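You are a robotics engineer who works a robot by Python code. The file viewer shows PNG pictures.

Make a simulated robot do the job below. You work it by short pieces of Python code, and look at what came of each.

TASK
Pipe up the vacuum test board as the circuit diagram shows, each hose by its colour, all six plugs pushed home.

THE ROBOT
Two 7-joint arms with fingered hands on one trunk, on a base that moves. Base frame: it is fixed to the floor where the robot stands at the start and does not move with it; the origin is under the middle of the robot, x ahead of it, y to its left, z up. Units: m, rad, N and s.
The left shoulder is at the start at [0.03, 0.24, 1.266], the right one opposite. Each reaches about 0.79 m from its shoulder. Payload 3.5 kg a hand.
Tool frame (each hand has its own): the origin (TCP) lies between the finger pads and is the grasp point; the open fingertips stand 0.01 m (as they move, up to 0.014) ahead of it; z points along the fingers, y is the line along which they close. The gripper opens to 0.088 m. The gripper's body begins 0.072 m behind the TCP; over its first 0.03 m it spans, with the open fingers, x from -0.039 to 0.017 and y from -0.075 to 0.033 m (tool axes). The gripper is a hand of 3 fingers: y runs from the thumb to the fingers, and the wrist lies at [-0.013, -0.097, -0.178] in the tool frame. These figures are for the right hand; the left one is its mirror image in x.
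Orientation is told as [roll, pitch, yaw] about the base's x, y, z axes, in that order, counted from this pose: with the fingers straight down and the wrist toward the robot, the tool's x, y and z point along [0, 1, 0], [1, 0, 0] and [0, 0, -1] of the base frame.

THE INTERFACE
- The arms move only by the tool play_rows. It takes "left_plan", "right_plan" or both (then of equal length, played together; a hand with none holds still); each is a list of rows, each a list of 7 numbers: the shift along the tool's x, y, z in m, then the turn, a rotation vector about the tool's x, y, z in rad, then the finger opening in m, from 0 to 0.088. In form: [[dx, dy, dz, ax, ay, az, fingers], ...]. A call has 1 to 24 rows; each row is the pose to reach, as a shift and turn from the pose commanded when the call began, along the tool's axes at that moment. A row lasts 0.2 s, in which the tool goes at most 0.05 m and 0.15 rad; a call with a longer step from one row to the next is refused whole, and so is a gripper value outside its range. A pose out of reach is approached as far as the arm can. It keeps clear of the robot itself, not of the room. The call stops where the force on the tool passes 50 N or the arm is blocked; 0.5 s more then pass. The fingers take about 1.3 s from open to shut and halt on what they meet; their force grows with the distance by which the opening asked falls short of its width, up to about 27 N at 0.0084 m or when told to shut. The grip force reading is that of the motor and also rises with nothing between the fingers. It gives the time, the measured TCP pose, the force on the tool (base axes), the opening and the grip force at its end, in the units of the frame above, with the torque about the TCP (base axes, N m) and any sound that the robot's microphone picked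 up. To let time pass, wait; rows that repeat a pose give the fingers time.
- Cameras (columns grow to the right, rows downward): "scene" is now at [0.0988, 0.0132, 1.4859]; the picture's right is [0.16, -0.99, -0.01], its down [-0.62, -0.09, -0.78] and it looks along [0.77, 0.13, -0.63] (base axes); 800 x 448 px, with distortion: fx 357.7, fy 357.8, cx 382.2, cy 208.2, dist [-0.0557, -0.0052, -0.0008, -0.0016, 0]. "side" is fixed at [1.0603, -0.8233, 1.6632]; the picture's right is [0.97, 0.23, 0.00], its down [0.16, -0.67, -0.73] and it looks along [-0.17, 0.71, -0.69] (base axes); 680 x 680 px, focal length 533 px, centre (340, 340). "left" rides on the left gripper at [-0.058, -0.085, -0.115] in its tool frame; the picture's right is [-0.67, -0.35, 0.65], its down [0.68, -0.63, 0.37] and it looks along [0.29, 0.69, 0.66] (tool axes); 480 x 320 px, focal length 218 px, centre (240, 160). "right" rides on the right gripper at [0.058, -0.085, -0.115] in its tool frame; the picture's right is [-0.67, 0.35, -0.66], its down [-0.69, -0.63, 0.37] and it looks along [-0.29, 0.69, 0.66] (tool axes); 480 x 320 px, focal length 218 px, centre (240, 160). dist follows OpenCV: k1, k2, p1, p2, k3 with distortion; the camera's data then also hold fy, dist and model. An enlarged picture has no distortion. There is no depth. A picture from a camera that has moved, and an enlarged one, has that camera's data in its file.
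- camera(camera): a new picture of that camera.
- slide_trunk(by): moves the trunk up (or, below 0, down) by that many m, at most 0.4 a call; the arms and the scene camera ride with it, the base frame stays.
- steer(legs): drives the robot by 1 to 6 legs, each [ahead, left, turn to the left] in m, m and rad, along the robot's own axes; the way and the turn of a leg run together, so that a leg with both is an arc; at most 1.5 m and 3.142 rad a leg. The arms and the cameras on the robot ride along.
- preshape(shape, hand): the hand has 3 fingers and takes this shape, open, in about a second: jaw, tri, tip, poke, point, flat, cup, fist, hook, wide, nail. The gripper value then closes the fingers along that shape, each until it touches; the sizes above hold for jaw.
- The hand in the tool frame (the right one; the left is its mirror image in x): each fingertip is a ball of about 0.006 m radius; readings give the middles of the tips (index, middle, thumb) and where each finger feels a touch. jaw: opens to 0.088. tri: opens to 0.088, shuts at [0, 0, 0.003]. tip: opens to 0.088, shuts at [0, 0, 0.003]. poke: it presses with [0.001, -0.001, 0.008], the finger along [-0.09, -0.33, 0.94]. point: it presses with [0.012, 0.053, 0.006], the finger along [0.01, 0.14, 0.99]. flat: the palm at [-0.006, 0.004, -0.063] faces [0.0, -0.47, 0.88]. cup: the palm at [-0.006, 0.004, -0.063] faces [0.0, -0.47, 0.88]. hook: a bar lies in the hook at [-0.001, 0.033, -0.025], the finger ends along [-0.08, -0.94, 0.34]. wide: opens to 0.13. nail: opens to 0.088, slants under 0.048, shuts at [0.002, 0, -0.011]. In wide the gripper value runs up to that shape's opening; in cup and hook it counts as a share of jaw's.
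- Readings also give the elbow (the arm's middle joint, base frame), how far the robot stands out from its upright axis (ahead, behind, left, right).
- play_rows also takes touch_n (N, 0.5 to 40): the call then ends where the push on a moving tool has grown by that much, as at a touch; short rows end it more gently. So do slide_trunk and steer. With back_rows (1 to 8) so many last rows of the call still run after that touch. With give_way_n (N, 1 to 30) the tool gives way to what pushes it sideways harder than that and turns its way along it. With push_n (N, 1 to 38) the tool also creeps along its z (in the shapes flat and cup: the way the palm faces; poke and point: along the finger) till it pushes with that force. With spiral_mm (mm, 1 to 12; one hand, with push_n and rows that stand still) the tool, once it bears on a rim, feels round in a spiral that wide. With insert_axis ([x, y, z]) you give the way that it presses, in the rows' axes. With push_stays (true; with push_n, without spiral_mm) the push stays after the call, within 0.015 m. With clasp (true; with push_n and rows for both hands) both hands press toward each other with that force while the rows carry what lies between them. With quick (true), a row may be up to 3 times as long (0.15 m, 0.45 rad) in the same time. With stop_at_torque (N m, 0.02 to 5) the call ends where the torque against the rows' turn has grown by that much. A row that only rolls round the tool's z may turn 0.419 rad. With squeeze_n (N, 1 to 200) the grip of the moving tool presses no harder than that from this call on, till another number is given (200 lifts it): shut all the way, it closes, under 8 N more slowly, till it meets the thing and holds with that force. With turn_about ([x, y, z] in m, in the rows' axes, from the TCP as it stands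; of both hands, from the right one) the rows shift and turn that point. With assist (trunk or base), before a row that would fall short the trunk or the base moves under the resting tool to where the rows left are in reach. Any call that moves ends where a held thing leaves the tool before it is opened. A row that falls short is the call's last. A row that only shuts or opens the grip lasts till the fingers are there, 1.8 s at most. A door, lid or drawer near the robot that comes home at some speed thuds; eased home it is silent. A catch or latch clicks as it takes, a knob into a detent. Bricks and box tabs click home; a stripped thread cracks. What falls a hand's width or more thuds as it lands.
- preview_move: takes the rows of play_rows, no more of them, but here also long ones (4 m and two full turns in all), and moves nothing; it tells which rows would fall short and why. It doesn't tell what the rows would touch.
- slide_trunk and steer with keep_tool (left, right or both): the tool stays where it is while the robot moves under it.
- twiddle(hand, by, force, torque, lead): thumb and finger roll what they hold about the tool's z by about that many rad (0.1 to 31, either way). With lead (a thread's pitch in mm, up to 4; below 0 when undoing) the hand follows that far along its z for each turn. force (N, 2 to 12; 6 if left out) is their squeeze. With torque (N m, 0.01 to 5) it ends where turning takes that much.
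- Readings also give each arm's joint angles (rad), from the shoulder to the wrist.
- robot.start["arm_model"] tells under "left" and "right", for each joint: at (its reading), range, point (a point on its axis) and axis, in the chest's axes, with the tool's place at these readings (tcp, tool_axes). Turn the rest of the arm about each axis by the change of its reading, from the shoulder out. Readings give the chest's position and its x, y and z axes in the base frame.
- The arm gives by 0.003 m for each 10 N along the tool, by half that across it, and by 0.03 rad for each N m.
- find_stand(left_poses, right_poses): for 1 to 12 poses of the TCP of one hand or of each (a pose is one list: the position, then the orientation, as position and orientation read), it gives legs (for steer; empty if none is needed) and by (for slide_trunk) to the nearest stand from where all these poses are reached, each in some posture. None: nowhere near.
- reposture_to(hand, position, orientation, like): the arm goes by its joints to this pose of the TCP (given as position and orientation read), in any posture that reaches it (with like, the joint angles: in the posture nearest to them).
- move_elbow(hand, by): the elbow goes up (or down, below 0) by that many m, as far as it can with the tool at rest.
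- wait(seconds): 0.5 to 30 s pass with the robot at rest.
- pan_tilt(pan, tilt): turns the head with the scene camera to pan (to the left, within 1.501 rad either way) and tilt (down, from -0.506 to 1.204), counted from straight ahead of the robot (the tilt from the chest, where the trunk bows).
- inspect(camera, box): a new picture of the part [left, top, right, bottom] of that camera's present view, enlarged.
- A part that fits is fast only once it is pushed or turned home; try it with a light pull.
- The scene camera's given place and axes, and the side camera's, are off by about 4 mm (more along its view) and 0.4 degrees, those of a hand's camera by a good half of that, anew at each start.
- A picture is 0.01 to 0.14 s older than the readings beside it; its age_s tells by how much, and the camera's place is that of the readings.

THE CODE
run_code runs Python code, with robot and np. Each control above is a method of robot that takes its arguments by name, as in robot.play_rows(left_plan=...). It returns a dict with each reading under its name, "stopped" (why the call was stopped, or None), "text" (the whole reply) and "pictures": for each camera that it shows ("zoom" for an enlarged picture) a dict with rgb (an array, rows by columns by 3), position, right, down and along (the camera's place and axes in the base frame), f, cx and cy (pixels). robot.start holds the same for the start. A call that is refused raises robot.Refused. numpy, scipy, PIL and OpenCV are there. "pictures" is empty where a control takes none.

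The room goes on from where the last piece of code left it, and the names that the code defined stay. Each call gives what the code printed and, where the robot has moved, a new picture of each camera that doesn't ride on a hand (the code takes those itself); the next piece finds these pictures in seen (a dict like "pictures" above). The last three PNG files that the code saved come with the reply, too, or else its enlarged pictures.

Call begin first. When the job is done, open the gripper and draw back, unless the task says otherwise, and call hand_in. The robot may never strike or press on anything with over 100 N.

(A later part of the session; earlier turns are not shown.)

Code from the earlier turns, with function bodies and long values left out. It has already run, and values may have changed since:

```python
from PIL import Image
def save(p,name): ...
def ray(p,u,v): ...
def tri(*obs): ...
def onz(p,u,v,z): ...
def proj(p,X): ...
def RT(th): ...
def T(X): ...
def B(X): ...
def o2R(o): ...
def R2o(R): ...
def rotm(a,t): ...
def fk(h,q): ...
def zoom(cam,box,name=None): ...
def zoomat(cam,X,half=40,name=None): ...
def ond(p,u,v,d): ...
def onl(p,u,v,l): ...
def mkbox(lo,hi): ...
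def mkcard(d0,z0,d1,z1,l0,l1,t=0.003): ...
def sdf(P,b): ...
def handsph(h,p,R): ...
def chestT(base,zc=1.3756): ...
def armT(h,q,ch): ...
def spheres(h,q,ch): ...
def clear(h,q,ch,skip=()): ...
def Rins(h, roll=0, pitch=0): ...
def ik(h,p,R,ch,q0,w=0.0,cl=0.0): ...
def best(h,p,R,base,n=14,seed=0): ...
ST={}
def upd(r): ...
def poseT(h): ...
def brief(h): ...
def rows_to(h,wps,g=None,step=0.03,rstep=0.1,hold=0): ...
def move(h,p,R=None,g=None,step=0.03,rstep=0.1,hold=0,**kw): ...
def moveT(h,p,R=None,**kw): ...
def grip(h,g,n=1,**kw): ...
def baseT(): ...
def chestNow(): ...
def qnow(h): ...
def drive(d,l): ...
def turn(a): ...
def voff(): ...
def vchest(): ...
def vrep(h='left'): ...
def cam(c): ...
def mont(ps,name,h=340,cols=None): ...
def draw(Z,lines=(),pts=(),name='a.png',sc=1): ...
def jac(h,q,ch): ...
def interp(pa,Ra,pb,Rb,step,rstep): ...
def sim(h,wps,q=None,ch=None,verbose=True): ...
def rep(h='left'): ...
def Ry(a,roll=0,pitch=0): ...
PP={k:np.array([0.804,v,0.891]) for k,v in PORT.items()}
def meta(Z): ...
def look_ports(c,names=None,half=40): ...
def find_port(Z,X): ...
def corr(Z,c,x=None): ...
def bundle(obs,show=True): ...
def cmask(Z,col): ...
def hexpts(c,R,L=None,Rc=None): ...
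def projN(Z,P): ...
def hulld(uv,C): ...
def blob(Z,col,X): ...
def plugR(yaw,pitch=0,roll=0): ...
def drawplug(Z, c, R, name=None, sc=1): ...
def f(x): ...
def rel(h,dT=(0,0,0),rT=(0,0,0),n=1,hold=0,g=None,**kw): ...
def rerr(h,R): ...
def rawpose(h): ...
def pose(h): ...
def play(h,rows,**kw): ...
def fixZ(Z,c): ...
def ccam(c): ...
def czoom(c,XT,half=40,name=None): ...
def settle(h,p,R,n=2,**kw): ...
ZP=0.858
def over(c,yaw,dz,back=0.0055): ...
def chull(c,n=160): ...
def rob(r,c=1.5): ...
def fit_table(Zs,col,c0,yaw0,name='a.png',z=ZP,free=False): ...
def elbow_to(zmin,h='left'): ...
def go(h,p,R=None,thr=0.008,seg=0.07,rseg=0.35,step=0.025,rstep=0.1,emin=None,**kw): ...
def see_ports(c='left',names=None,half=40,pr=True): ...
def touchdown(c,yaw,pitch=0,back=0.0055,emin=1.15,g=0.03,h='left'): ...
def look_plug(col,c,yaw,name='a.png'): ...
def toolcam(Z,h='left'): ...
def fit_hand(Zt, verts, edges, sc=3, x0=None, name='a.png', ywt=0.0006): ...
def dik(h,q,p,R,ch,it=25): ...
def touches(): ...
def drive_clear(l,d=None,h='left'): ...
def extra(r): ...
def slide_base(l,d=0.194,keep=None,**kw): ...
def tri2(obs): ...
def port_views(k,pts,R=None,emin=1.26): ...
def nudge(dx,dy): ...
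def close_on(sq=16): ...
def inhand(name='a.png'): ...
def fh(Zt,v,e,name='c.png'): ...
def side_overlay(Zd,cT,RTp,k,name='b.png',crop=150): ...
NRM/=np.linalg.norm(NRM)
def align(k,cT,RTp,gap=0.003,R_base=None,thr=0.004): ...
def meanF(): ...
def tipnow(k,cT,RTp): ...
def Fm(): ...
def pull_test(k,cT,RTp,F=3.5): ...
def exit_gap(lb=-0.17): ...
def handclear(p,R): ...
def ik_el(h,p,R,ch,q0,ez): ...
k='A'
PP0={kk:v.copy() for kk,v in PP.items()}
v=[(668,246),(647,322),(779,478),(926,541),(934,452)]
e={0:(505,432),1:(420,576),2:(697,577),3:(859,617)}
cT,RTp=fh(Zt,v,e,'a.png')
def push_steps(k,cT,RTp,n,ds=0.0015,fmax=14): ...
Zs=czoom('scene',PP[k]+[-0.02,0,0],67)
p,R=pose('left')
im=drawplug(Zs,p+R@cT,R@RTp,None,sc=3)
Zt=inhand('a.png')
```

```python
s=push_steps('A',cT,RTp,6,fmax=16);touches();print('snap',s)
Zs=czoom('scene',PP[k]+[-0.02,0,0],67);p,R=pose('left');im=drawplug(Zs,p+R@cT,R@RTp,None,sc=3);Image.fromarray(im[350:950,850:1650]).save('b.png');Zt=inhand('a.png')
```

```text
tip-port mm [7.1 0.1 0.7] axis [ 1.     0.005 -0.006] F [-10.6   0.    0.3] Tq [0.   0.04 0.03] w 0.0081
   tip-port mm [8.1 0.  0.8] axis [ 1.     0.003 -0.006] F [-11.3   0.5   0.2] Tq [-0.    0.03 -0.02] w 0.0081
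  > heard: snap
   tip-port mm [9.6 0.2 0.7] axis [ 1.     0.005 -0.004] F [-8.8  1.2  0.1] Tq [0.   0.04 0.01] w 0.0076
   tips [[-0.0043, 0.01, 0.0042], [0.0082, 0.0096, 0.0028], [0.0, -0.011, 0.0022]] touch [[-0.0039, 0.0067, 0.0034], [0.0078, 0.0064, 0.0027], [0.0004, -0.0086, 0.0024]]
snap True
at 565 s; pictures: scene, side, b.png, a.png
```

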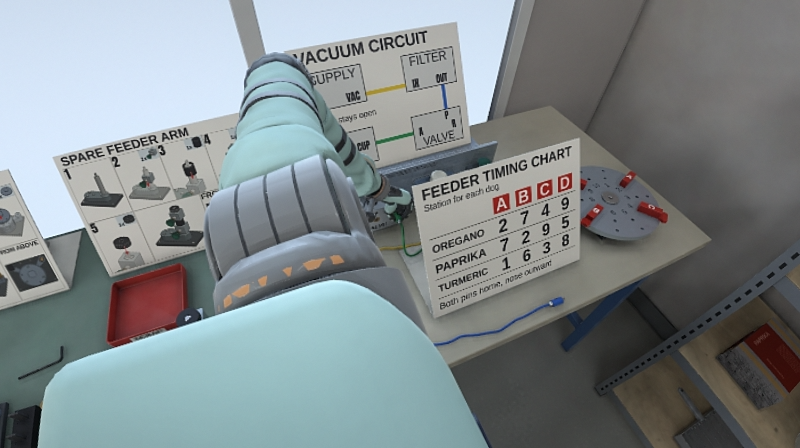

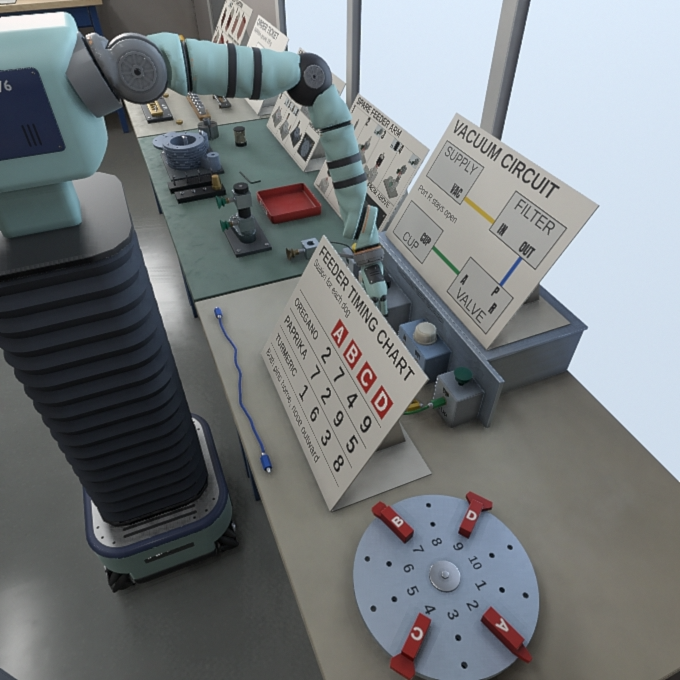

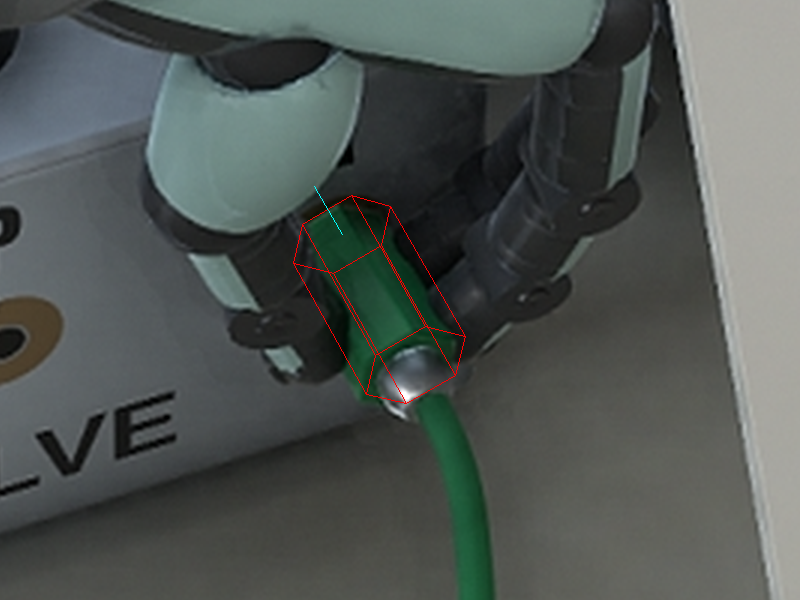

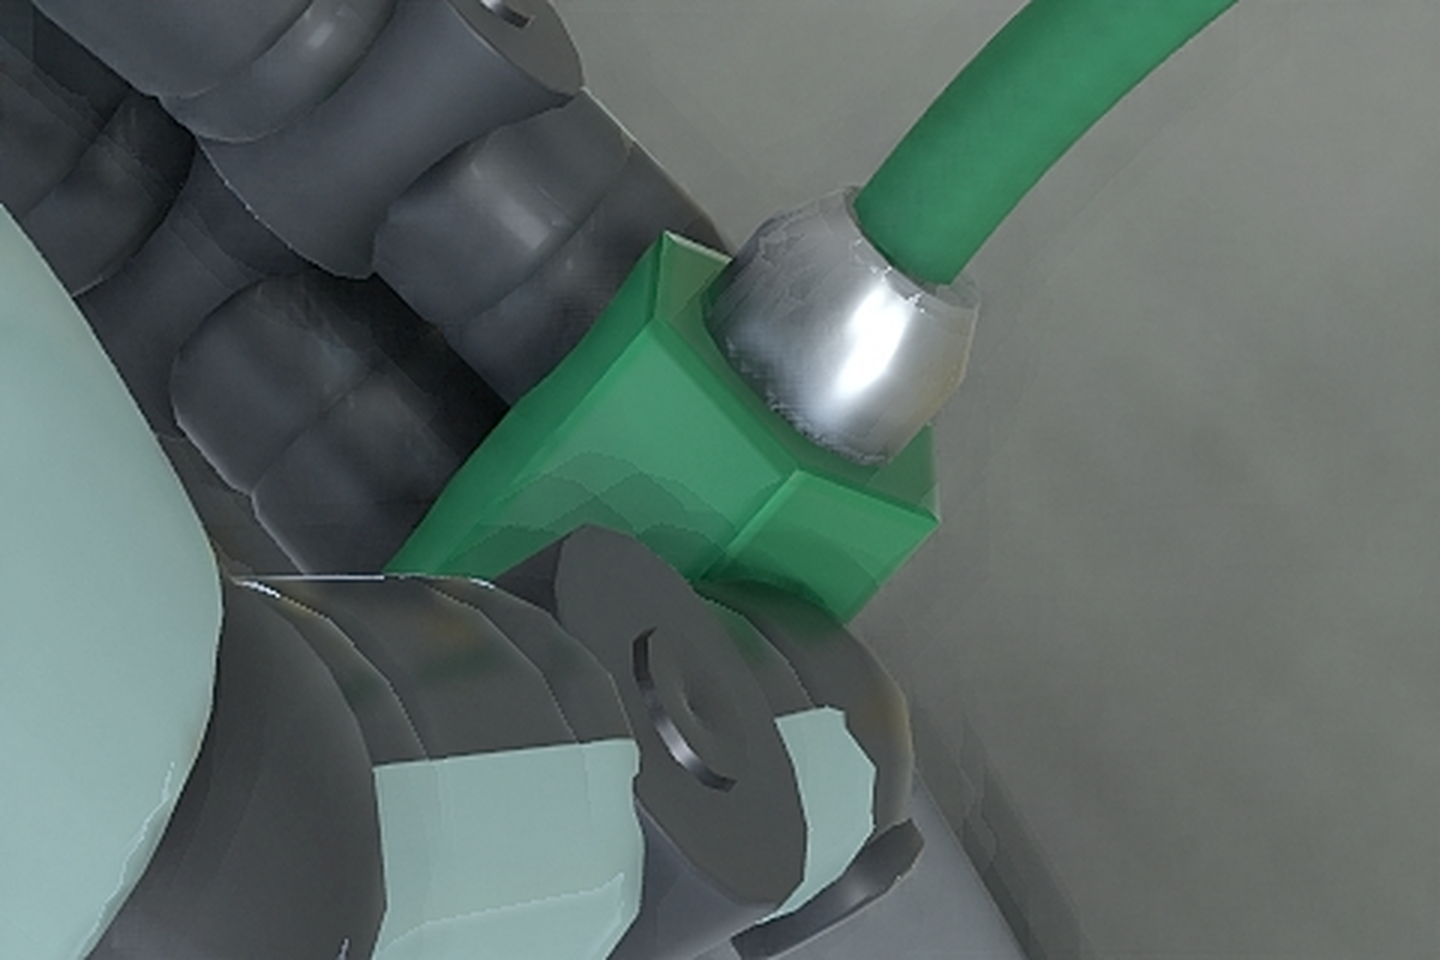

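```python
def finish(k,cT,RTp,op=0.024):
    push_steps(k,cT,RTp,3,ds=0.001,fmax=12.5)
    rel('left',-NRM*0.004,n=2,hold=3);tipnow(k,cT,RTp)
    pull_test(k,cT,RTp,F=2.0)
    grip('left',op,n=2,squeeze_n=16);print(Fm())
    p,R=poseT('left');return go('left',p+[-0.002,0,0.032],R,thr=0.0,step=0.008)
finish('A',cT,RTp)
go('left',PP['A']+[-0.032,-0.035,0.05],Ry(-8),thr=0.008,emin=1.26)
czoom('left',PP['A']+[-0.012,0,0],50,'a.png');save(cam('left'),'b.png')
ok=go('left',(0.755,-0.43,0.96),Ry(-20),thr=0.012) and go('left',(0.66,-0.35,0.98),Ry(-20),thr=0.02)
if ok:
    slide_base(-0.08,d=0.15,keep='left');upd(robot.move_elbow(hand='left',by=float(1.2-ST['left_elbow'][2])));rep()
    cb=np.array([0.484,-0.304,ZP]);sim('left',[((0.56,-0.32,0.96),Ry(40)),(over(cb,90,0.05),Ry(90)),(over(cb,90,0.003),Ry(90))])
```

```text
tip-port mm [10.3  0.1  0.8] axis [ 1.     0.005 -0.004] F [-10.1   2.   -0.7] Tq [0.03 0.05 0.02] w 0.0076
   tip-port mm [10.9  0.   0.8] axis [ 1.     0.005 -0.004] F [-11.2   2.4  -0.4] Tq [0.03 0.01 0.04] w 0.0076
   tip-port mm [11.5 -0.   0.7] axis [ 1.     0.005 -0.005] F [-13.6   2.5   0.2] Tq [-0.    0.05  0.  ] w 0.0075
   tip-port mm [ 7.7 -0.1  0.7] axis [ 1.     0.005 -0.004] F [-7.2  2.2  0.2] Tq [0.01 0.01 0.01] w 0.0075
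   tip-port mm [ 9.7  1.4 -0.8] axis [ 1.     0.005 -0.002] F [-4.3  2.3  0.8] Tq [ 0.02  0.03 -0.01] w 0.0076
   tip-port mm [ 7.7  1.2 -0.3] axis [ 1.     0.005 -0.003] F [-1.9  0.9  0.6] Tq [0.03 0.03 0.02] w 0.0075
   tip-port mm [5.9 0.9 0.3] axis [ 1.     0.006 -0.001] F [2.5 2.4 0.9] Tq [0.01 0.   0.04] w 0.0075
   tip-port mm [6.7 0.9 0.4] axis [ 1.     0.004 -0.003] F [ 0.6  1.8 -0.5] Tq [ 0.04 -0.    0.02] w 0.0074
[ 0.4401  0.6443 -0.02  ]
t=577.8 left pT=[ 0.7891 -0.4962  0.9295] elbowT=[ 0.7392 -0.2747  1.3604] F_T=[ 0.1 -0.4  0.3] w=0.0239 gf=0.1 q=[ 0.14  1.61 -1.25  1.51  1.36  0.23  0.09] stop=None
   clear [(0.018, 'knobs', 'fing'), (0.027, 'boxes', 'fing'), (0.06, 'board', 'palm')]
t=578.7 left pT=[ 0.7787 -0.5311  0.9454] elbowT=[ 0.7349 -0.3088  1.375 ] F_T=[-0.7  0.7 -0.1] w=0.0239 gf=0.0 q=[ 0.52  1.61 -1.62  1.43  0.72  0.32  0.74] stop=None
   clear [(0.034, 'knobs', 'fing'), (0.043, 'chart', 'cam'), (0.046, 'boxes', 'fing')]
t=581.0 left pT=[ 0.7551 -0.4305  0.9597] elbowT=[ 0.7378 -0.2679  1.4079] F_T=[-0.1  0.4  0. ] w=0.0239 gf=0.1 q=[ 0.24  1.77 -1.54  1.64  0.75  0.55  0.32] stop=None
   clear [(0.057, 'knobs', 'thumb'), (0.073, 'boxes', 'thumb'), (0.075, 'chart', 'palm2')]
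t=583.2 left pT=[ 0.6602 -0.3499  0.9802] elbowT=[ 0.7296 -0.2474  1.4455] F_T=[0.8 0.1 0.2] w=0.0239 gf=0.1 q=[ 0.04  1.9  -1.56  2.09  1.35  0.65 -0.5 ] stop=None
   clear [(0.079, 'chart', 'fing'), (0.149, 'knobs', 'thumb'), (0.152, 'prop', 'fing')]
base [ 0.1482 -0.0821 -1.5769] None
t=589.3 left pT=[ 0.6589 -0.3498  0.9805] elbowT=[ 0.6902 -0.0535  1.3528] F_T=[-0.4 -0.2 -0.6] w=0.0239 gf=0.1 q=[-0.52  1.53 -0.25  1.74 -1.12  0.31  2.16] stop=None
   clear [(0.08, 'chart', 'fing'), (0.149, 'knobs', 'thumb'), (0.15, 'table', 'fing')]
   sim [ 0.56 -0.32  0.96] q [ 0.23  1.53 -1.26  2.28  0.43 -1.39  2.59] elb [ 0.688 -0.132  1.335] (0.081, 'chart', 'fing') 0.0001
   sim [ 0.484  -0.3095  0.908 ] q [-0.21  0.52 -0.46  2.04  0.74 -2.47  2.97] elb [ 0.528 -0.047  1.104] (0.037, 'feeder', 'fore0') 0.0
   sim [ 0.484  -0.3095  0.861 ] q [-0.16  0.57 -0.58  1.88  0.66 -2.25  2.97] elb [ 0.538 -0.063  1.108] (0.03, 'table', 'fing') 0.0
at 589 s; pictures: scene, side, a.png, b.png
```

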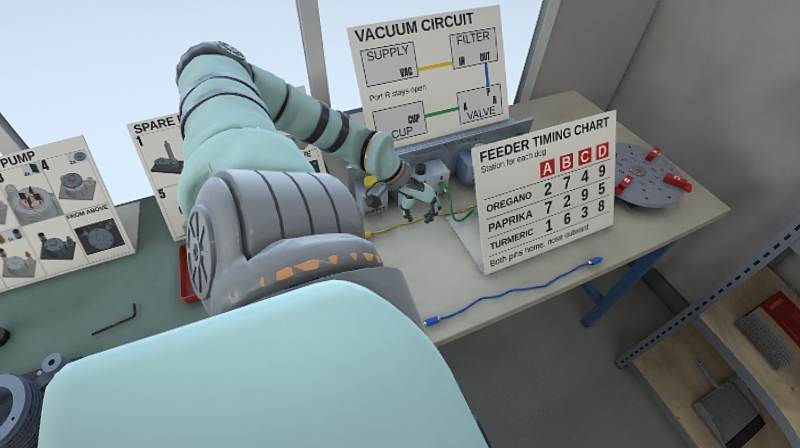

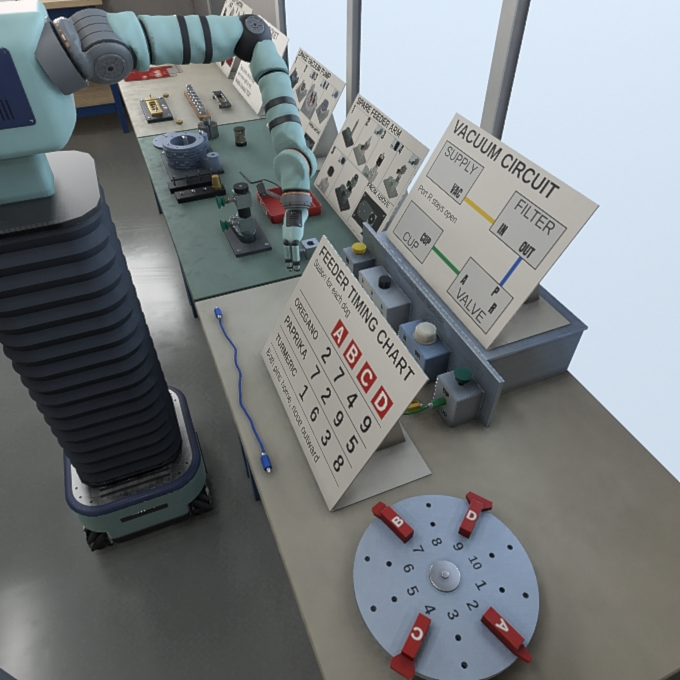

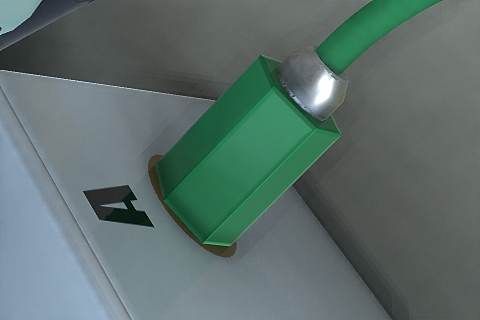

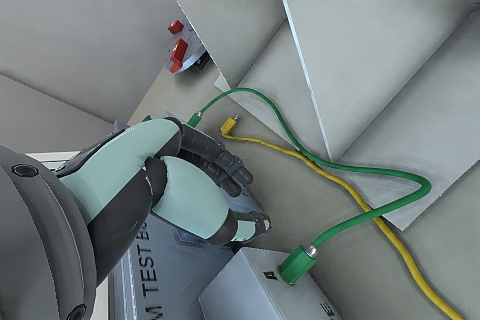

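```python
q,w,e=sim('left',[((0.58,-0.32,0.97),Ry(-55)),(over(cb,-90,0.05,0.002),Ry(-88)),(over(cb,-90,0.003,0.002),Ry(-88)),((0.48,-0.25,0.98),Ry(-88))])
if w[0]>0.02 and e<0.003:
    grip('left',0.03)
    ok=go('left',(0.58,-0.32,0.97),Ry(-55),thr=0.02,emin=1.18) and go('left',over(cb,-90,0.05,0.002)+[0.005,-0.015,0],Ry(-88),thr=0.02,emin=1.18)
    Z=czoom('left',cb,45);c,yaw=fit_table([Z],'blue',cb,90,'a.png');save(cam('left'),'b.png')
```

```text
sim [ 0.58 -0.32  0.97] q [-0.44  1.44 -0.28  1.82 -1.23  0.68  1.59] elb [ 0.687 -0.05   1.326] (0.081, 'chart', 'fing') 0.0002
   sim [ 0.484 -0.302  0.908] q [-0.06  1.25 -0.68  1.8  -1.58  0.93  1.33] elb [ 0.67  -0.099  1.257] (0.077, 'table', 'fing') 0.0
   sim [ 0.484 -0.302  0.861] q [-0.03  1.13 -0.74  1.64 -1.59  0.93  1.23] elb [ 0.654 -0.104  1.224] (0.03, 'table', 'fing') 0.0
   sim [ 0.48 -0.25  0.98] q [-0.33  1.53 -0.51  2.13 -1.46  0.78  1.44] elb [ 0.691 -0.07   1.342] (0.043, 'table', 'fing') 0.0
t=592.2 left pT=[ 0.58   -0.3202  0.9699] elbowT=[ 0.6859 -0.0524  1.3296] F_T=[0.6 1.  0.8] w=0.0289 gf=0.1 q=[-0.44  1.45 -0.29  1.82 -1.21  0.67  1.58] stop=None
   clear [(0.124, 'feeder', 'cam'), (0.128, 'chart', 'fing'), (0.14, 'table', 'fing')]
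t=594.2 left pT=[ 0.4889 -0.3166  0.9081] elbowT=[ 0.6671 -0.1099  1.2588] F_T=[-0.8  0.1  0.4] w=0.0291 gf=0.0 q=[-0.02  1.25 -0.7   1.76 -1.56  0.96  1.3 ] stop=None
   clear [(0.08, 'table', 'fing'), (0.101, 'chart', 'wrist'), (0.143, 'feeder', 'cam')]
plug blue [ 0.4809 -0.3073] yaw 88.1 roll,dz,pitch [ 0.006  -0.      0.0007] med 0.15
at 594 s; pictures: scene, side, a.png, b.png
```

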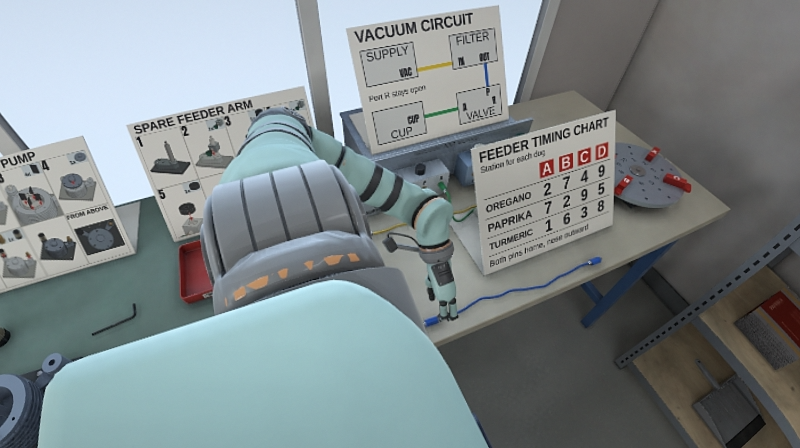

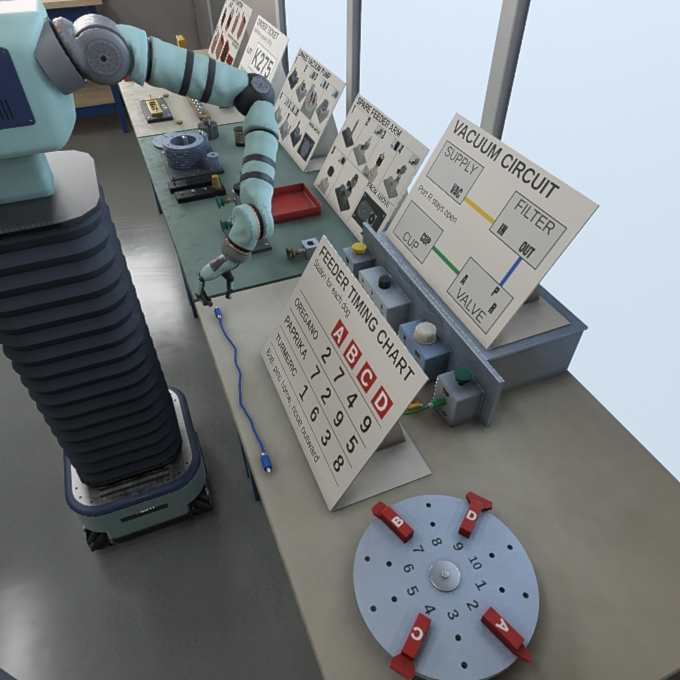

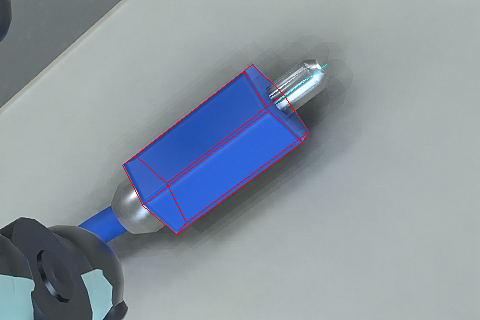

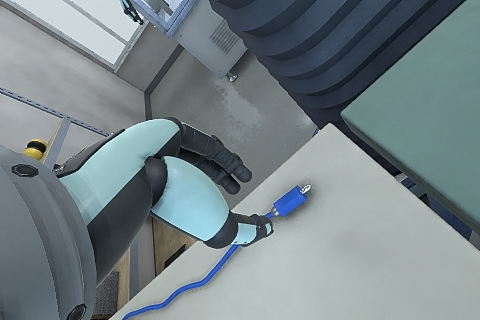

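```python
R=touchdown(c,yaw-180,back=0.002,emin=1.15);c2,y2=look_plug('blue',c,yaw,'a.png')
p,R=poseT('left');off=(c2-p)@R
if np.hypot(off[0]-0.002,off[1])<0.004:
    nudge(off[0]-0.002,off[1]);close_on(14)
    go('left',(0.49,-0.29,0.89),Ry(-90),step=0.012);go('left',(0.495,-0.24,0.975),Ry(-90),thr=0.02,emin=1.2);touches()
    print(drive_clear(baseT()[1]+0.33,0.15))
```

```text
t=595.1 left pT=[ 0.4808 -0.305   0.8882] elbowT=[ 0.6616 -0.1096  1.2444] F_T=[0.1 0.9 0.1] w=0.0291 gf=0.2 q=[-0.01  1.2  -0.75  1.72 -1.59  0.96  1.24] stop=None
   clear [(0.06, 'table', 'fing'), (0.105, 'chart', 'wrist'), (0.134, 'feeder', 'fore3')]
  > stopped in row 9 (left hand): the force on the tool changed by as much as was asked; the commanded pose now lies on the row's line, as far along as the tool got
t=598.1 left pT=[ 0.481  -0.3055  0.8603] elbowT=[ 0.6553 -0.1165  1.2225] F_T=[-0.2 -0.5  0.1] w=0.0295 gf=0.1 q=[ 0.01  1.13 -0.78  1.63 -1.6   0.95  1.19] stop=stopped in row 9 (left hand): the force on the tool changed by as much as was asked; the commanded pose now lies on the row's line, as far along as the tool got
   clear [(0.031, 'table', 'fing'), (0.101, 'chart', 'wrist'), (0.118, 'feeder', 'fore3')]
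[[-0.0044, 0.0205, 0.0034], [0.0091, 0.0214, 0.0028], [0.0011, -0.0221, 0.0026]]
plug blue [ 0.4801 -0.3066] yaw 87.4 roll,dz,pitch [ 0.027 -0.     0.   ] med 0.41
table 0.8505 plug centre in tool [0.0012 0.0009 0.0028]
   tips [[-0.0061, 0.011, 0.003], [0.0087, 0.0105, 0.0028], [-0.0004, -0.012, 0.002]] touch [[-0.0059, 0.0073, 0.0021], [0.009, 0.0071, 0.0023], [0.0001, -0.008, 0.0037]]
   w 0.0111 14.1
t=604.8 left pT=[ 0.4897 -0.2901  0.8899] elbowT=[ 0.6673 -0.1011  1.2545] F_T=[-1.1  0.2  0.6] w=0.011 gf=13.5 q=[-0.06  1.24 -0.73  1.75 -1.56  0.92  1.24] stop=None
   clear [(0.061, 'table', 'fing'), (0.118, 'chart', 'wrist'), (0.12, 'feeder', 'cam')]
t=606.7 left pT=[ 0.4948 -0.24    0.9758] elbowT=[ 0.6893 -0.0716  1.3539] F_T=[ 1.1 -0.  -0.1] w=0.011 gf=13.8 q=[-0.36  1.57 -0.52  2.1  -1.37  0.76  1.29] stop=None
   clear [(0.096, 'feeder', 'cam'), (0.146, 'table', 'fing'), (0.182, 'chart', 'wrist')]
   tips [[-0.0066, 0.0108, 0.0029], [0.0087, 0.0105, 0.0028], [-0.0005, -0.012, 0.0025]] touch [[-0.0057, 0.0076, 0.0017], [0.0086, 0.0066, 0.0013], [-0.0009, -0.0083, 0.0027]]
(0.017, 'feeder', 'thumb')
at 607 s; pictures: scene, side, a.png
```

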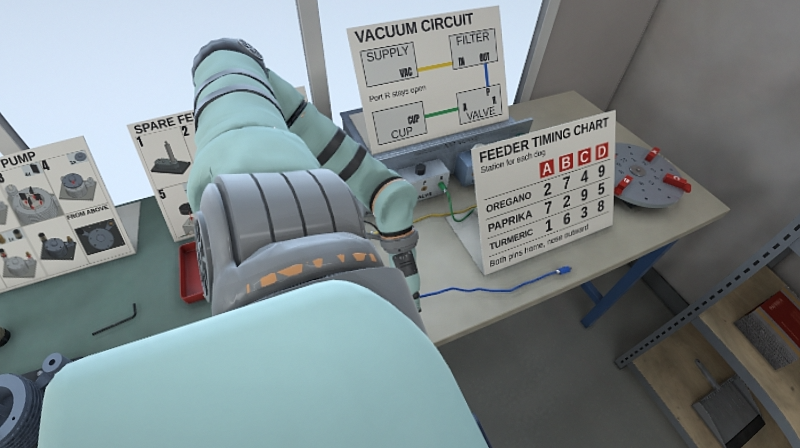

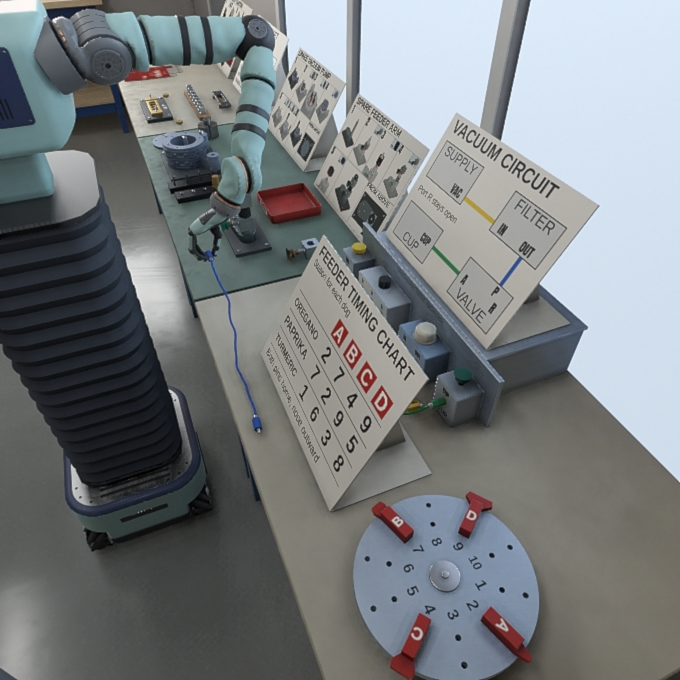

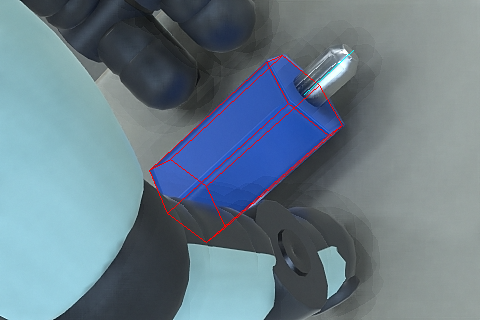

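```python
go('left',(0.487,-0.24,1.01),Ry(-90),thr=0.02,emin=1.2);print(drive_clear(0.22,0.148))
r=slide_base(0.08,d=0.148)
if r: r=slide_base(0.22,d=0.148)
if r:
    ok=go('left',(0.485,0.10,0.95),Ry(-90),thr=0.015,emin=1.2) and go('left',(0.485,0.125,0.875),Ry(-90),thr=0.015,emin=1.18)
    touches();upd(robot.pan_tilt(pan=0.9,tilt=0.85));czoom('scene',(0.55,-0.15,0.86),130,'b.png')
```

```text
t=607.6 left pT=[ 0.4868 -0.2398  1.0101] elbowT=[ 0.6899 -0.0804  1.3937] F_T=[-0.2  0.6 -0.1] w=0.011 gf=13.8 q=[-0.43  1.69 -0.43  2.2  -1.26  0.71  1.32] stop=None
   clear [(0.121, 'feeder', 'cam'), (0.181, 'table', 'fing'), (0.192, 'chart', 'wrist')]
(0.041, 'feeder', 'thumb')
base [ 0.147   0.0812 -1.5789] None
base [ 0.1503  0.2208 -1.5769] None
t=613.1 left pT=[0.4847 0.0997 0.9494] elbowT=[0.6872 0.2393 1.346 ] F_T=[-0.7  0.6 -0.6] w=0.0111 gf=13.7 q=[-0.43  1.52 -0.59  2.12 -1.43  0.66  1.31] stop=None
   clear [(0.035, 'feeder', 'flange'), (0.118, 'table', 'fing'), (0.277, 'part', 'wrist')]
t=614.9 left pT=[0.4854 0.1248 0.8746] elbowT=[0.6742 0.2599 1.2783] F_T=[ 0.9  0.7 -0.1] w=0.0111 gf=13.7 q=[-0.39  1.31 -0.71  1.9  -1.49  0.66  1.17] stop=None
   clear [(0.021, 'feeder', 'wrist'), (0.044, 'table', 'fing'), (0.248, 'part', 'wrist')]
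   tips [[-0.0059, 0.0104, 0.0033], [0.0098, 0.0106, 0.003], [-0.0011, -0.0123, 0.0016]] touch [[-0.0056, 0.0074, 0.002], [0.0095, 0.0073, 0.001], [-0.0011, -0.0078, 0.0034]]
at 616 s; pictures: scene, side, b.png
```

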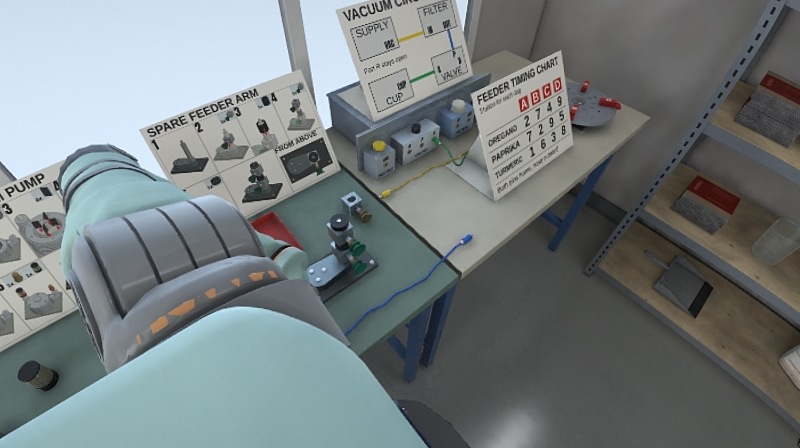

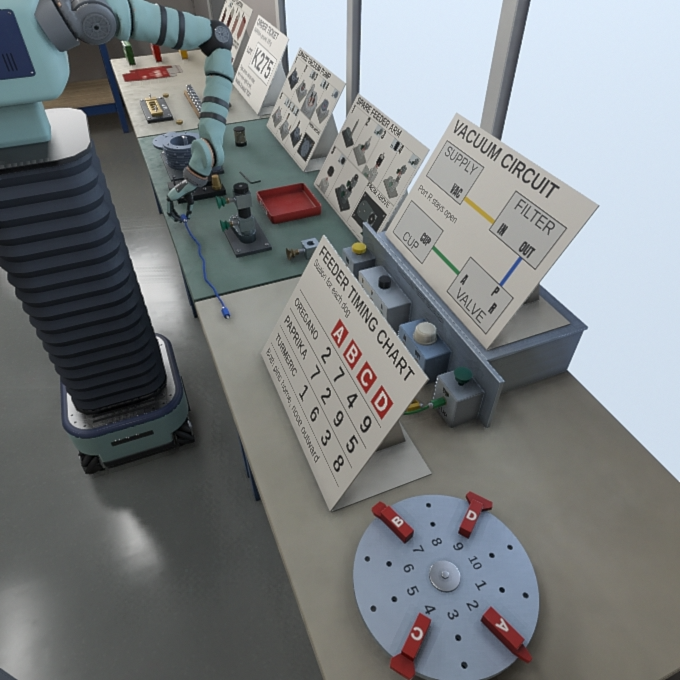

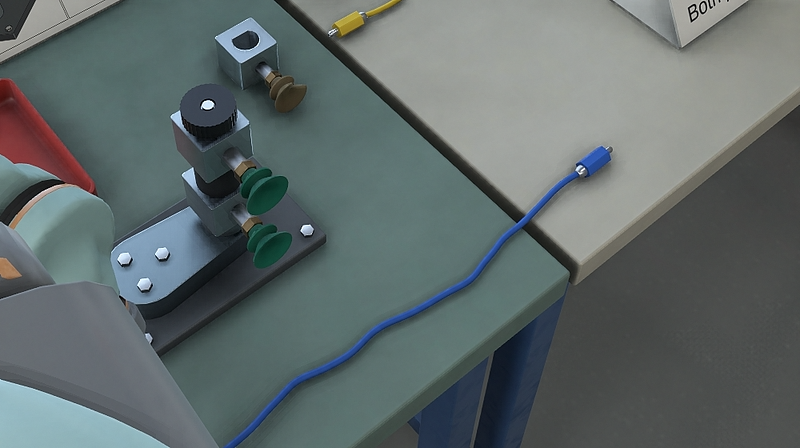

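```python
def set_down(g=0.028):
    p,R=poseT('left');r=moveT('left',[p[0],p[1],0.855],R,step=0.002,touch_n=2);rel('left',(0,0,0.0012));grip('left',g,n=2)
set_down()
ok=go('left',(0.48,0.125,0.93),Ry(-90),thr=0.012) and go('left',(0.475,0.11,1.02),Ry(-90),thr=0.015)
if ok:
    Zs=czoom('scene',(0.495,-0.32,ZP),67);cb,yb=fit_table([Zs],'blue',(0.495,-0.32),-85,'c.png')
    r=slide_base(-0.1,d=0.15)
    if r:
        ok=go('left',over(cb,yb,0.05)+[0.01,0.0,0],Ry(yb),thr=0.02,emin=1.2)
        Z=czoom('left',cb,45);c,yaw=fit_table([Z],'blue',cb,yb,'a.png')
        R=touchdown(c,yaw,back=0.006,emin=1.17);c2,y2=look_plug('blue',c,yaw,'b.png')
```

```text
> stopped in row 10 (left hand): the force on the tool changed by as much as was asked; the commanded pose now lies on the row's line, as far along as the tool got
t=621.9 left pT=[0.4797 0.1252 0.9298] elbowT=[0.6873 0.2551 1.335 ] F_T=[ 0.7 -0.1  0. ] w=0.0264 gf=0.0 q=[-0.47  1.49 -0.64  2.11 -1.46  0.59  1.29] stop=None
   clear [(0.047, 'feeder', 'flange'), (0.1, 'table', 'fing'), (0.284, 'part', 'wrist')]
t=623.7 left pT=[0.4742 0.1103 1.0197] elbowT=[0.6851 0.208  1.436 ] F_T=[ 0.6 -0.8  0.2] w=0.0264 gf=0.0 q=[-0.7   1.86 -0.36  2.34 -1.04  0.44  1.2 ] stop=None
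   clear [(0.087, 'feeder', 'thumb'), (0.189, 'table', 'fing'), (0.331, 'part', 'thumb')]
plug blue [ 0.4995 -0.3185] yaw -89.3 roll,dz,pitch [-0.1441  0.      0.    ] med 0.26
base [ 0.149  -0.1001 -1.5799] None
t=629.0 left pT=[ 0.5092 -0.312   0.9082] elbowT=[ 0.6746 -0.1172  1.2746] F_T=[-1.   0.7 -0.7] w=0.0264 gf=0.0 q=[-0.1   1.31 -0.68  1.77 -1.48  0.93  1.19] stop=None
   clear [(0.079, 'table', 'fing'), (0.097, 'chart', 'wrist'), (0.139, 'feeder', 'cam')]
plug blue [ 0.4985 -0.3149] yaw -88.9 roll,dz,pitch [-0.013  -0.     -0.0004] med 0.23
t=629.9 left pT=[ 0.4986 -0.3089  0.8886] elbowT=[ 0.6673 -0.1203  1.2577] F_T=[ 0.8 -0.4 -0.5] w=0.0283 gf=0.1 q=[-0.09  1.25 -0.72  1.74 -1.51  0.9   1.21] stop=None
   clear [(0.058, 'table', 'fing'), (0.1, 'chart', 'wrist'), (0.135, 'feeder', 'cam')]
  > stopped in row 8 (left hand): the force on the tool changed by as much as was asked; the commanded pose now lies on the row's line, as far along as the tool got
t=632.7 left pT=[ 0.4977 -0.3082  0.8607] elbowT=[ 0.6573 -0.1199  1.2353] F_T=[-1.  -0.5  0.6] w=0.0285 gf=0.0 q=[-0.07  1.17 -0.75  1.64 -1.52  0.9   1.15] stop=stopped in row 8 (left hand): the force on the tool changed by as much as was asked; the commanded pose now lies on the row's line, as far along as the tool got
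   clear [(0.03, 'table', 'fing'), (0.097, 'chart', 'wrist'), (0.121, 'feeder', 'fore3')]
[[-0.0052, 0.021, 0.0041], [0.0093, 0.0219, 0.004], [-0.0005, -0.0218, 0.0035]]
plug blue [ 0.4977 -0.3155] yaw -88.8 roll,dz,pitch [-0.096  0.     0.   ] med 0.69
table 0.8509 plug centre in tool [0.0073 0.0002 0.0028]
at 633 s; pictures: scene, side, c.png, a.png, b.png
```

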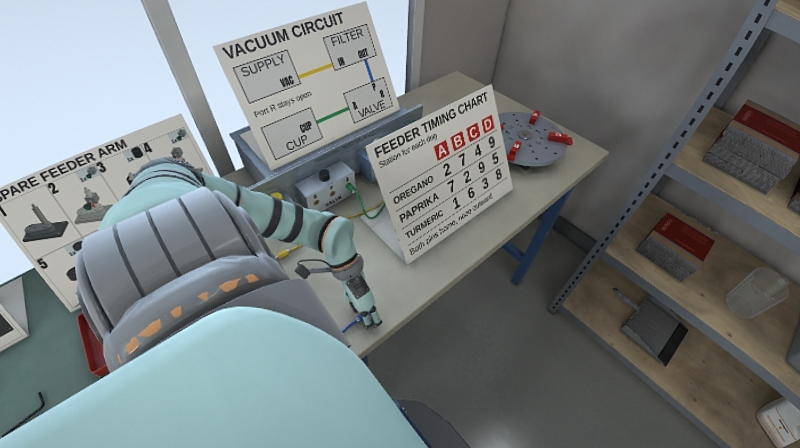

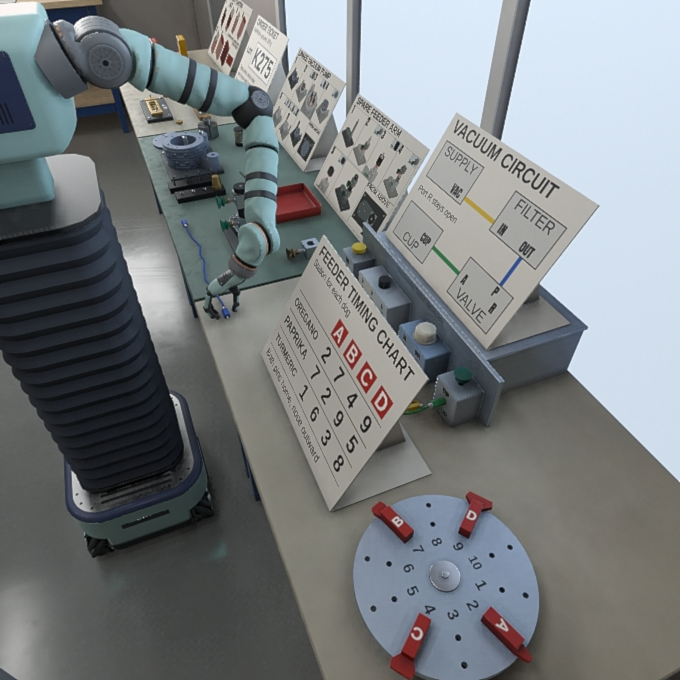

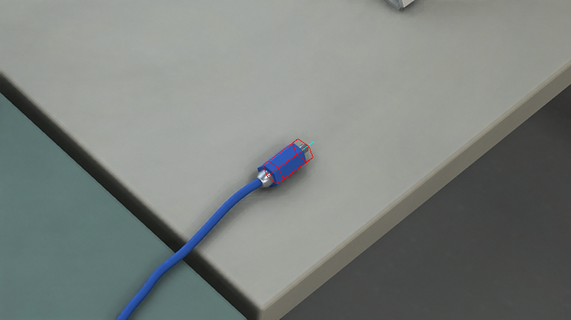

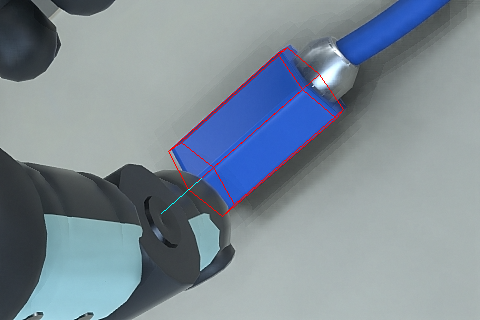

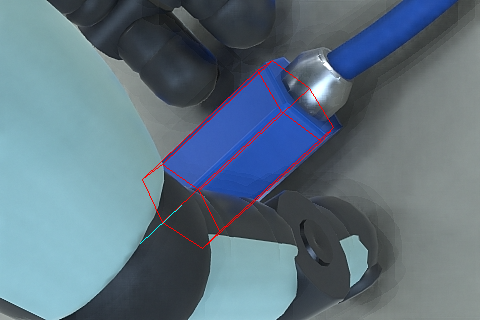

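```python
close_on(16)
ok=go('left',(0.51,-0.33,0.89),Ry(-85),emin=1.2,thr=0.02) and go('left',(0.58,-0.385,0.92),Ry(-68),emin=1.22,thr=0.02)
if ok:
    slide_base(-0.15,d=0.194,keep='left')
    ok=go('left',(0.69,-0.405,0.945),Ry(-50),emin=1.26,thr=0.02) and go('left',(0.757,-0.425,0.95),Ry(-42),emin=1.27,thr=0.02)
touches();Zt=inhand('a.png');save(cam('left'),'b.png')
```

```text
> stopped in row 1 (left hand): the held thing left the tool; the commanded pose is now the measured one
   tips [[-0.0045, 0.0096, 0.0031], [0.0102, 0.0087, 0.003], [0.0003, -0.0137, 0.0018]] touch [[-0.0044, 0.0063, 0.0021], [0.0104, 0.0049, 0.0016], [-0.0009, -0.0089, 0.0036]]
   w 0.0082 15.8
t=638.2 left pT=[ 0.5101 -0.3303  0.8904] elbowT=[ 0.6685 -0.1228  1.2541] F_T=[ 0.2 -0.2  0.4] w=0.0079 gf=15.8 q=[-0.06  1.24 -0.7   1.68 -1.48  0.92  1.22] stop=None
   clear [(0.061, 'table', 'fing'), (0.083, 'chart', 'wrist'), (0.146, 'feeder', 'fore3')]
t=640.1 left pT=[ 0.5801 -0.385   0.92  ] elbowT=[ 0.6699 -0.1273  1.2682] F_T=[-0.6  0.4 -0.3] w=0.0081 gf=16.2 q=[-0.05  1.28 -0.56  1.52 -1.31  0.94  1.28] stop=None
   clear [(0.053, 'chart', 'wrist'), (0.09, 'table', 'fing'), (0.131, 'prop', 'flange')]
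base [ 0.1926 -0.1545 -1.5779] None
t=644.6 left pT=[ 0.6906 -0.4044  0.9452] elbowT=[ 0.7285 -0.1364  1.308 ] F_T=[-0.7  0.7 -1. ] w=0.0093 gf=16.1 q=[-0.33  1.38 -0.35  1.53 -1.08  0.81  1.35] stop=None
   clear [(0.047, 'chart', 'palm2'), (0.092, 'knobs', 'thumb'), (0.096, 'boxes', 'thumb')]
t=645.7 left pT=[ 0.7571 -0.424   0.9496] elbowT=[ 0.7271 -0.1501  1.2945] F_T=[ 0.3 -0.6 -0.2] w=0.0094 gf=16.3 q=[-0.23  1.35 -0.35  1.28 -1.04  0.93  1.29] stop=None
   clear [(0.041, 'knobs', 'thumb'), (0.059, 'boxes', 'thumb'), (0.062, 'diag', 'wrist')]
   tips [[-0.0055, 0.0092, 0.0032], [0.0097, 0.0095, 0.0027], [-0.0017, -0.0123, 0.002]] touch [[-0.0048, 0.0066, 0.0017], [0.0093, 0.005, 0.0022], [-0.0008, -0.0088, 0.0021]]
at 646 s; pictures: scene, side, a.png, b.png
```

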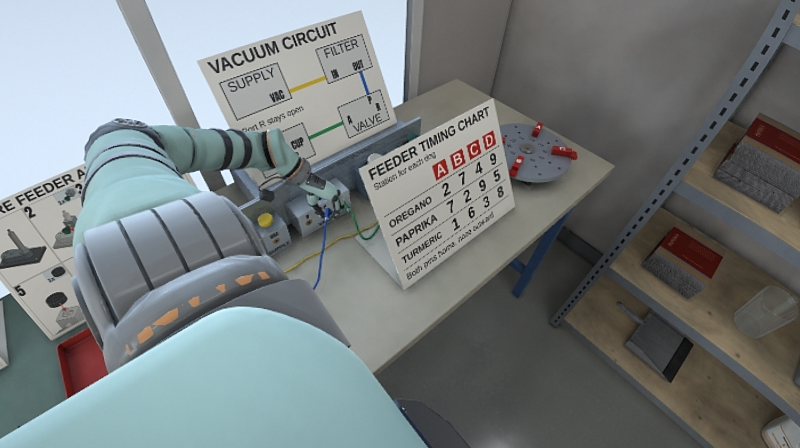

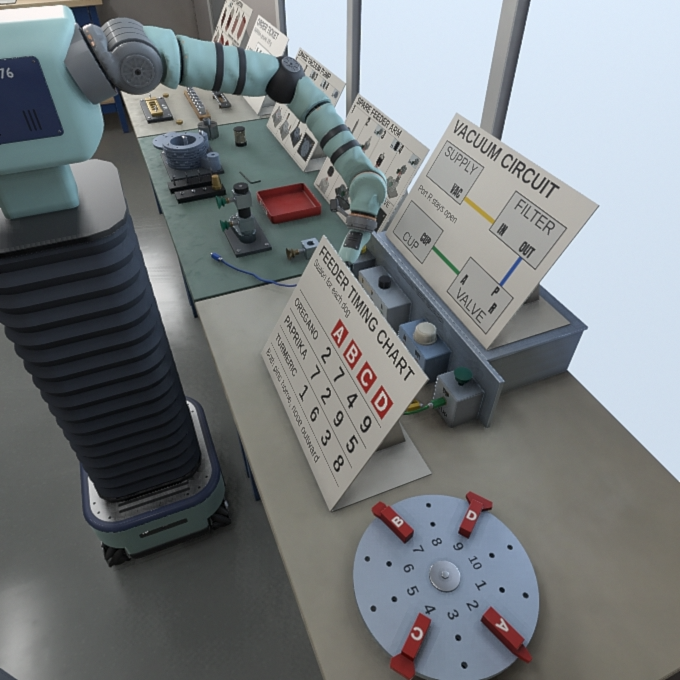

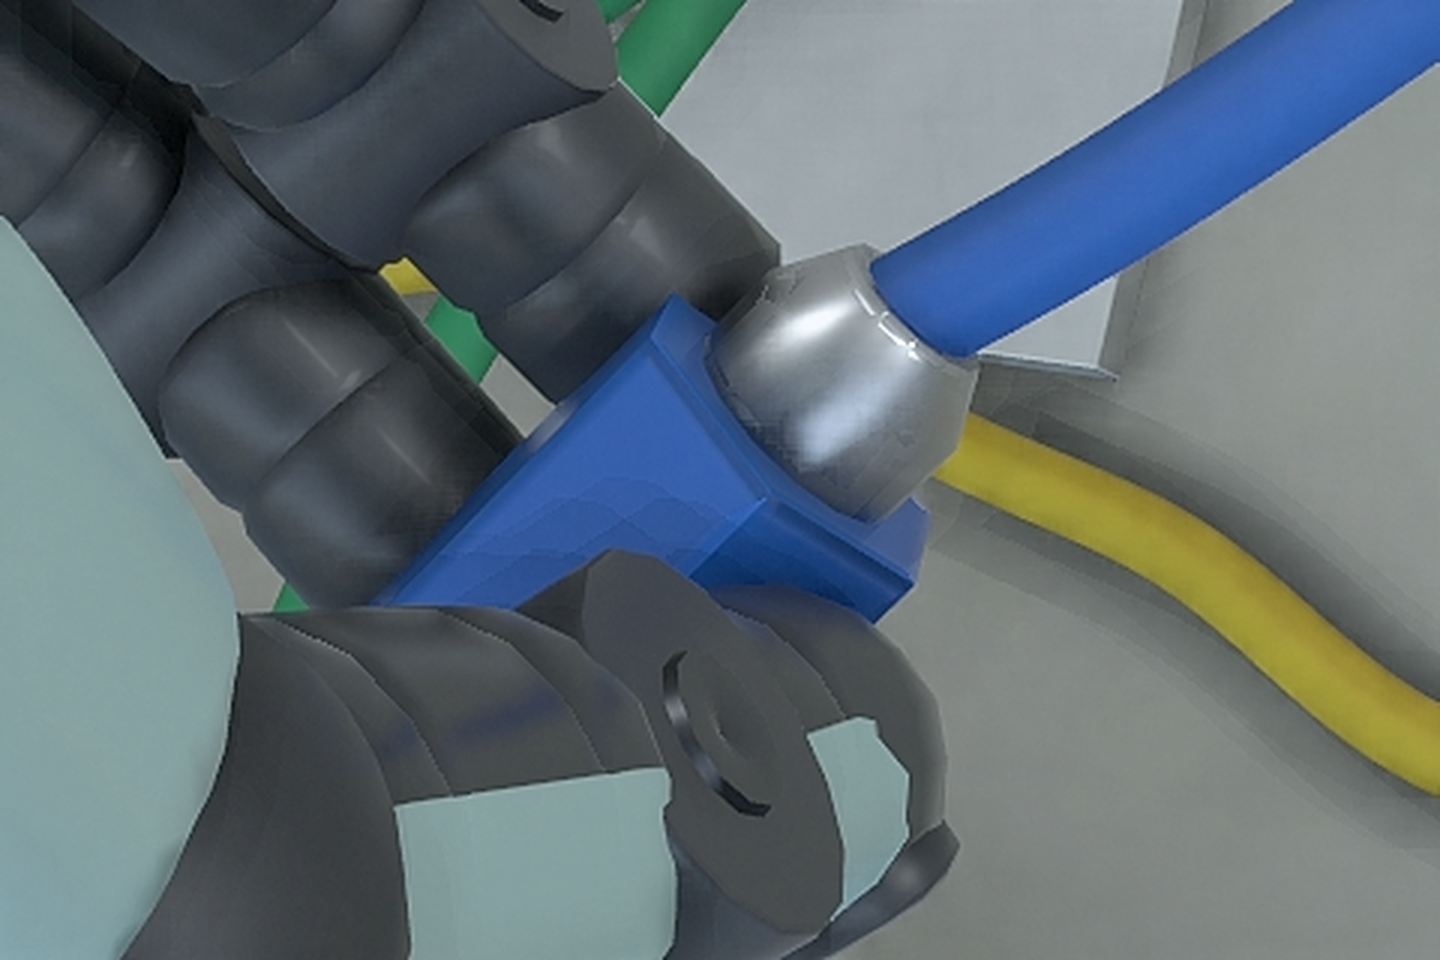

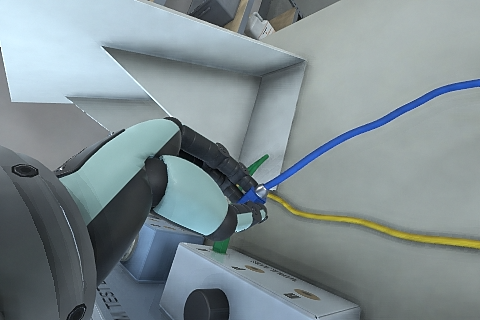

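```python
k='OUT'
r=slide_base(-0.37,touch_n=5);rep()
ok=bool(r) and not r['stopped'] and go('left',PP[k]+[-0.042,-0.01,0.03],Ry(-15),thr=0.015,emin=1.27) and go('left',PP[k]+[-0.037,-0.028,0.004],Ry(0),thr=0.01,emin=1.27)
if ok:
    moveT('left',PP[k]+[-0.037,-0.028,0.004],Ry(0));g1=see_ports(names=['OUT','IN'])
    go('left',PP[k]+[-0.034,0,0.002],Ry(0),thr=0.01,emin=1.27);settle('left',PP[k]+[-0.034,0,0.002],Ry(0));g2=see_ports(names=['IN']);touches()
Zt=inhand('a.png');save(cam('left'),'b.png')
```

```text
base [ 0.1969 -0.3662 -1.5759] None
t=650.4 left pT=[ 0.7582 -0.6403  0.9496] elbowT=[ 0.7287 -0.3634  1.2953] F_T=[ 0.5 -0.2 -0.4] w=0.0087 gf=16.0 q=[-0.24  1.35 -0.35  1.28 -1.04  0.92  1.29] stop=None
   clear [(0.039, 'knobs', 'thumb'), (0.048, 'prop', 'fing'), (0.057, 'boxes', 'thumb')]
t=652.7 left pT=[ 0.77   -0.666   0.9243] elbowT=[ 0.7229 -0.3692  1.2874] F_T=[0.3 0.3 0.2] w=0.0087 gf=15.9 q=[-0.2   1.32 -0.45  1.31 -1.02  0.5   1.87] stop=None
   clear [(0.029, 'knobs', 'thumb'), (0.037, 'boxes', 'thumb'), (0.043, 'chart', 'fore5')]
t=653.9 left pT=[ 0.7742 -0.6857  0.8977] elbowT=[ 0.7218 -0.4003  1.2833] F_T=[0.7 0.3 0.7] w=0.0084 gf=15.6 q=[-0.02  1.34 -0.76  1.3  -1.06  0.18  2.37] stop=None
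   clear [(0.015, 'prop', 'cam'), (0.021, 'boxes', 'fing'), (0.023, 'chart', 'fore5')]
     left OUT off(l,z) mm [-0.6  2. ] r 8.78 ray [ 0.58 -0.36 -0.73]
t=655.8 left pT=[ 0.7776 -0.6568  0.8967] elbowT=[ 0.727  -0.3705  1.2815] F_T=[-0.5 -1.1 -0.9] w=0.0084 gf=15.8 q=[-0.18  1.33 -0.6   1.34 -1.01  0.2   2.24] stop=None
   clear [(0.017, 'boxes', 'fing'), (0.019, 'prop', 'cam'), (0.021, 'knobs', 'palm')]
     left IN off(l,z) mm [-1.3 -0. ] r 8.96 ray [ 0.6  -0.22 -0.77]
   tips [[-0.0061, 0.0088, 0.0032], [0.0095, 0.0093, 0.003], [-0.0009, -0.0117, 0.0011]] touch [[-0.0062, 0.0061, 0.0026], [0.0088, 0.0063, 0.0031], [-0.0011, -0.0074, 0.0037]]
at 657 s; pictures: scene, side, a.png, b.png
```

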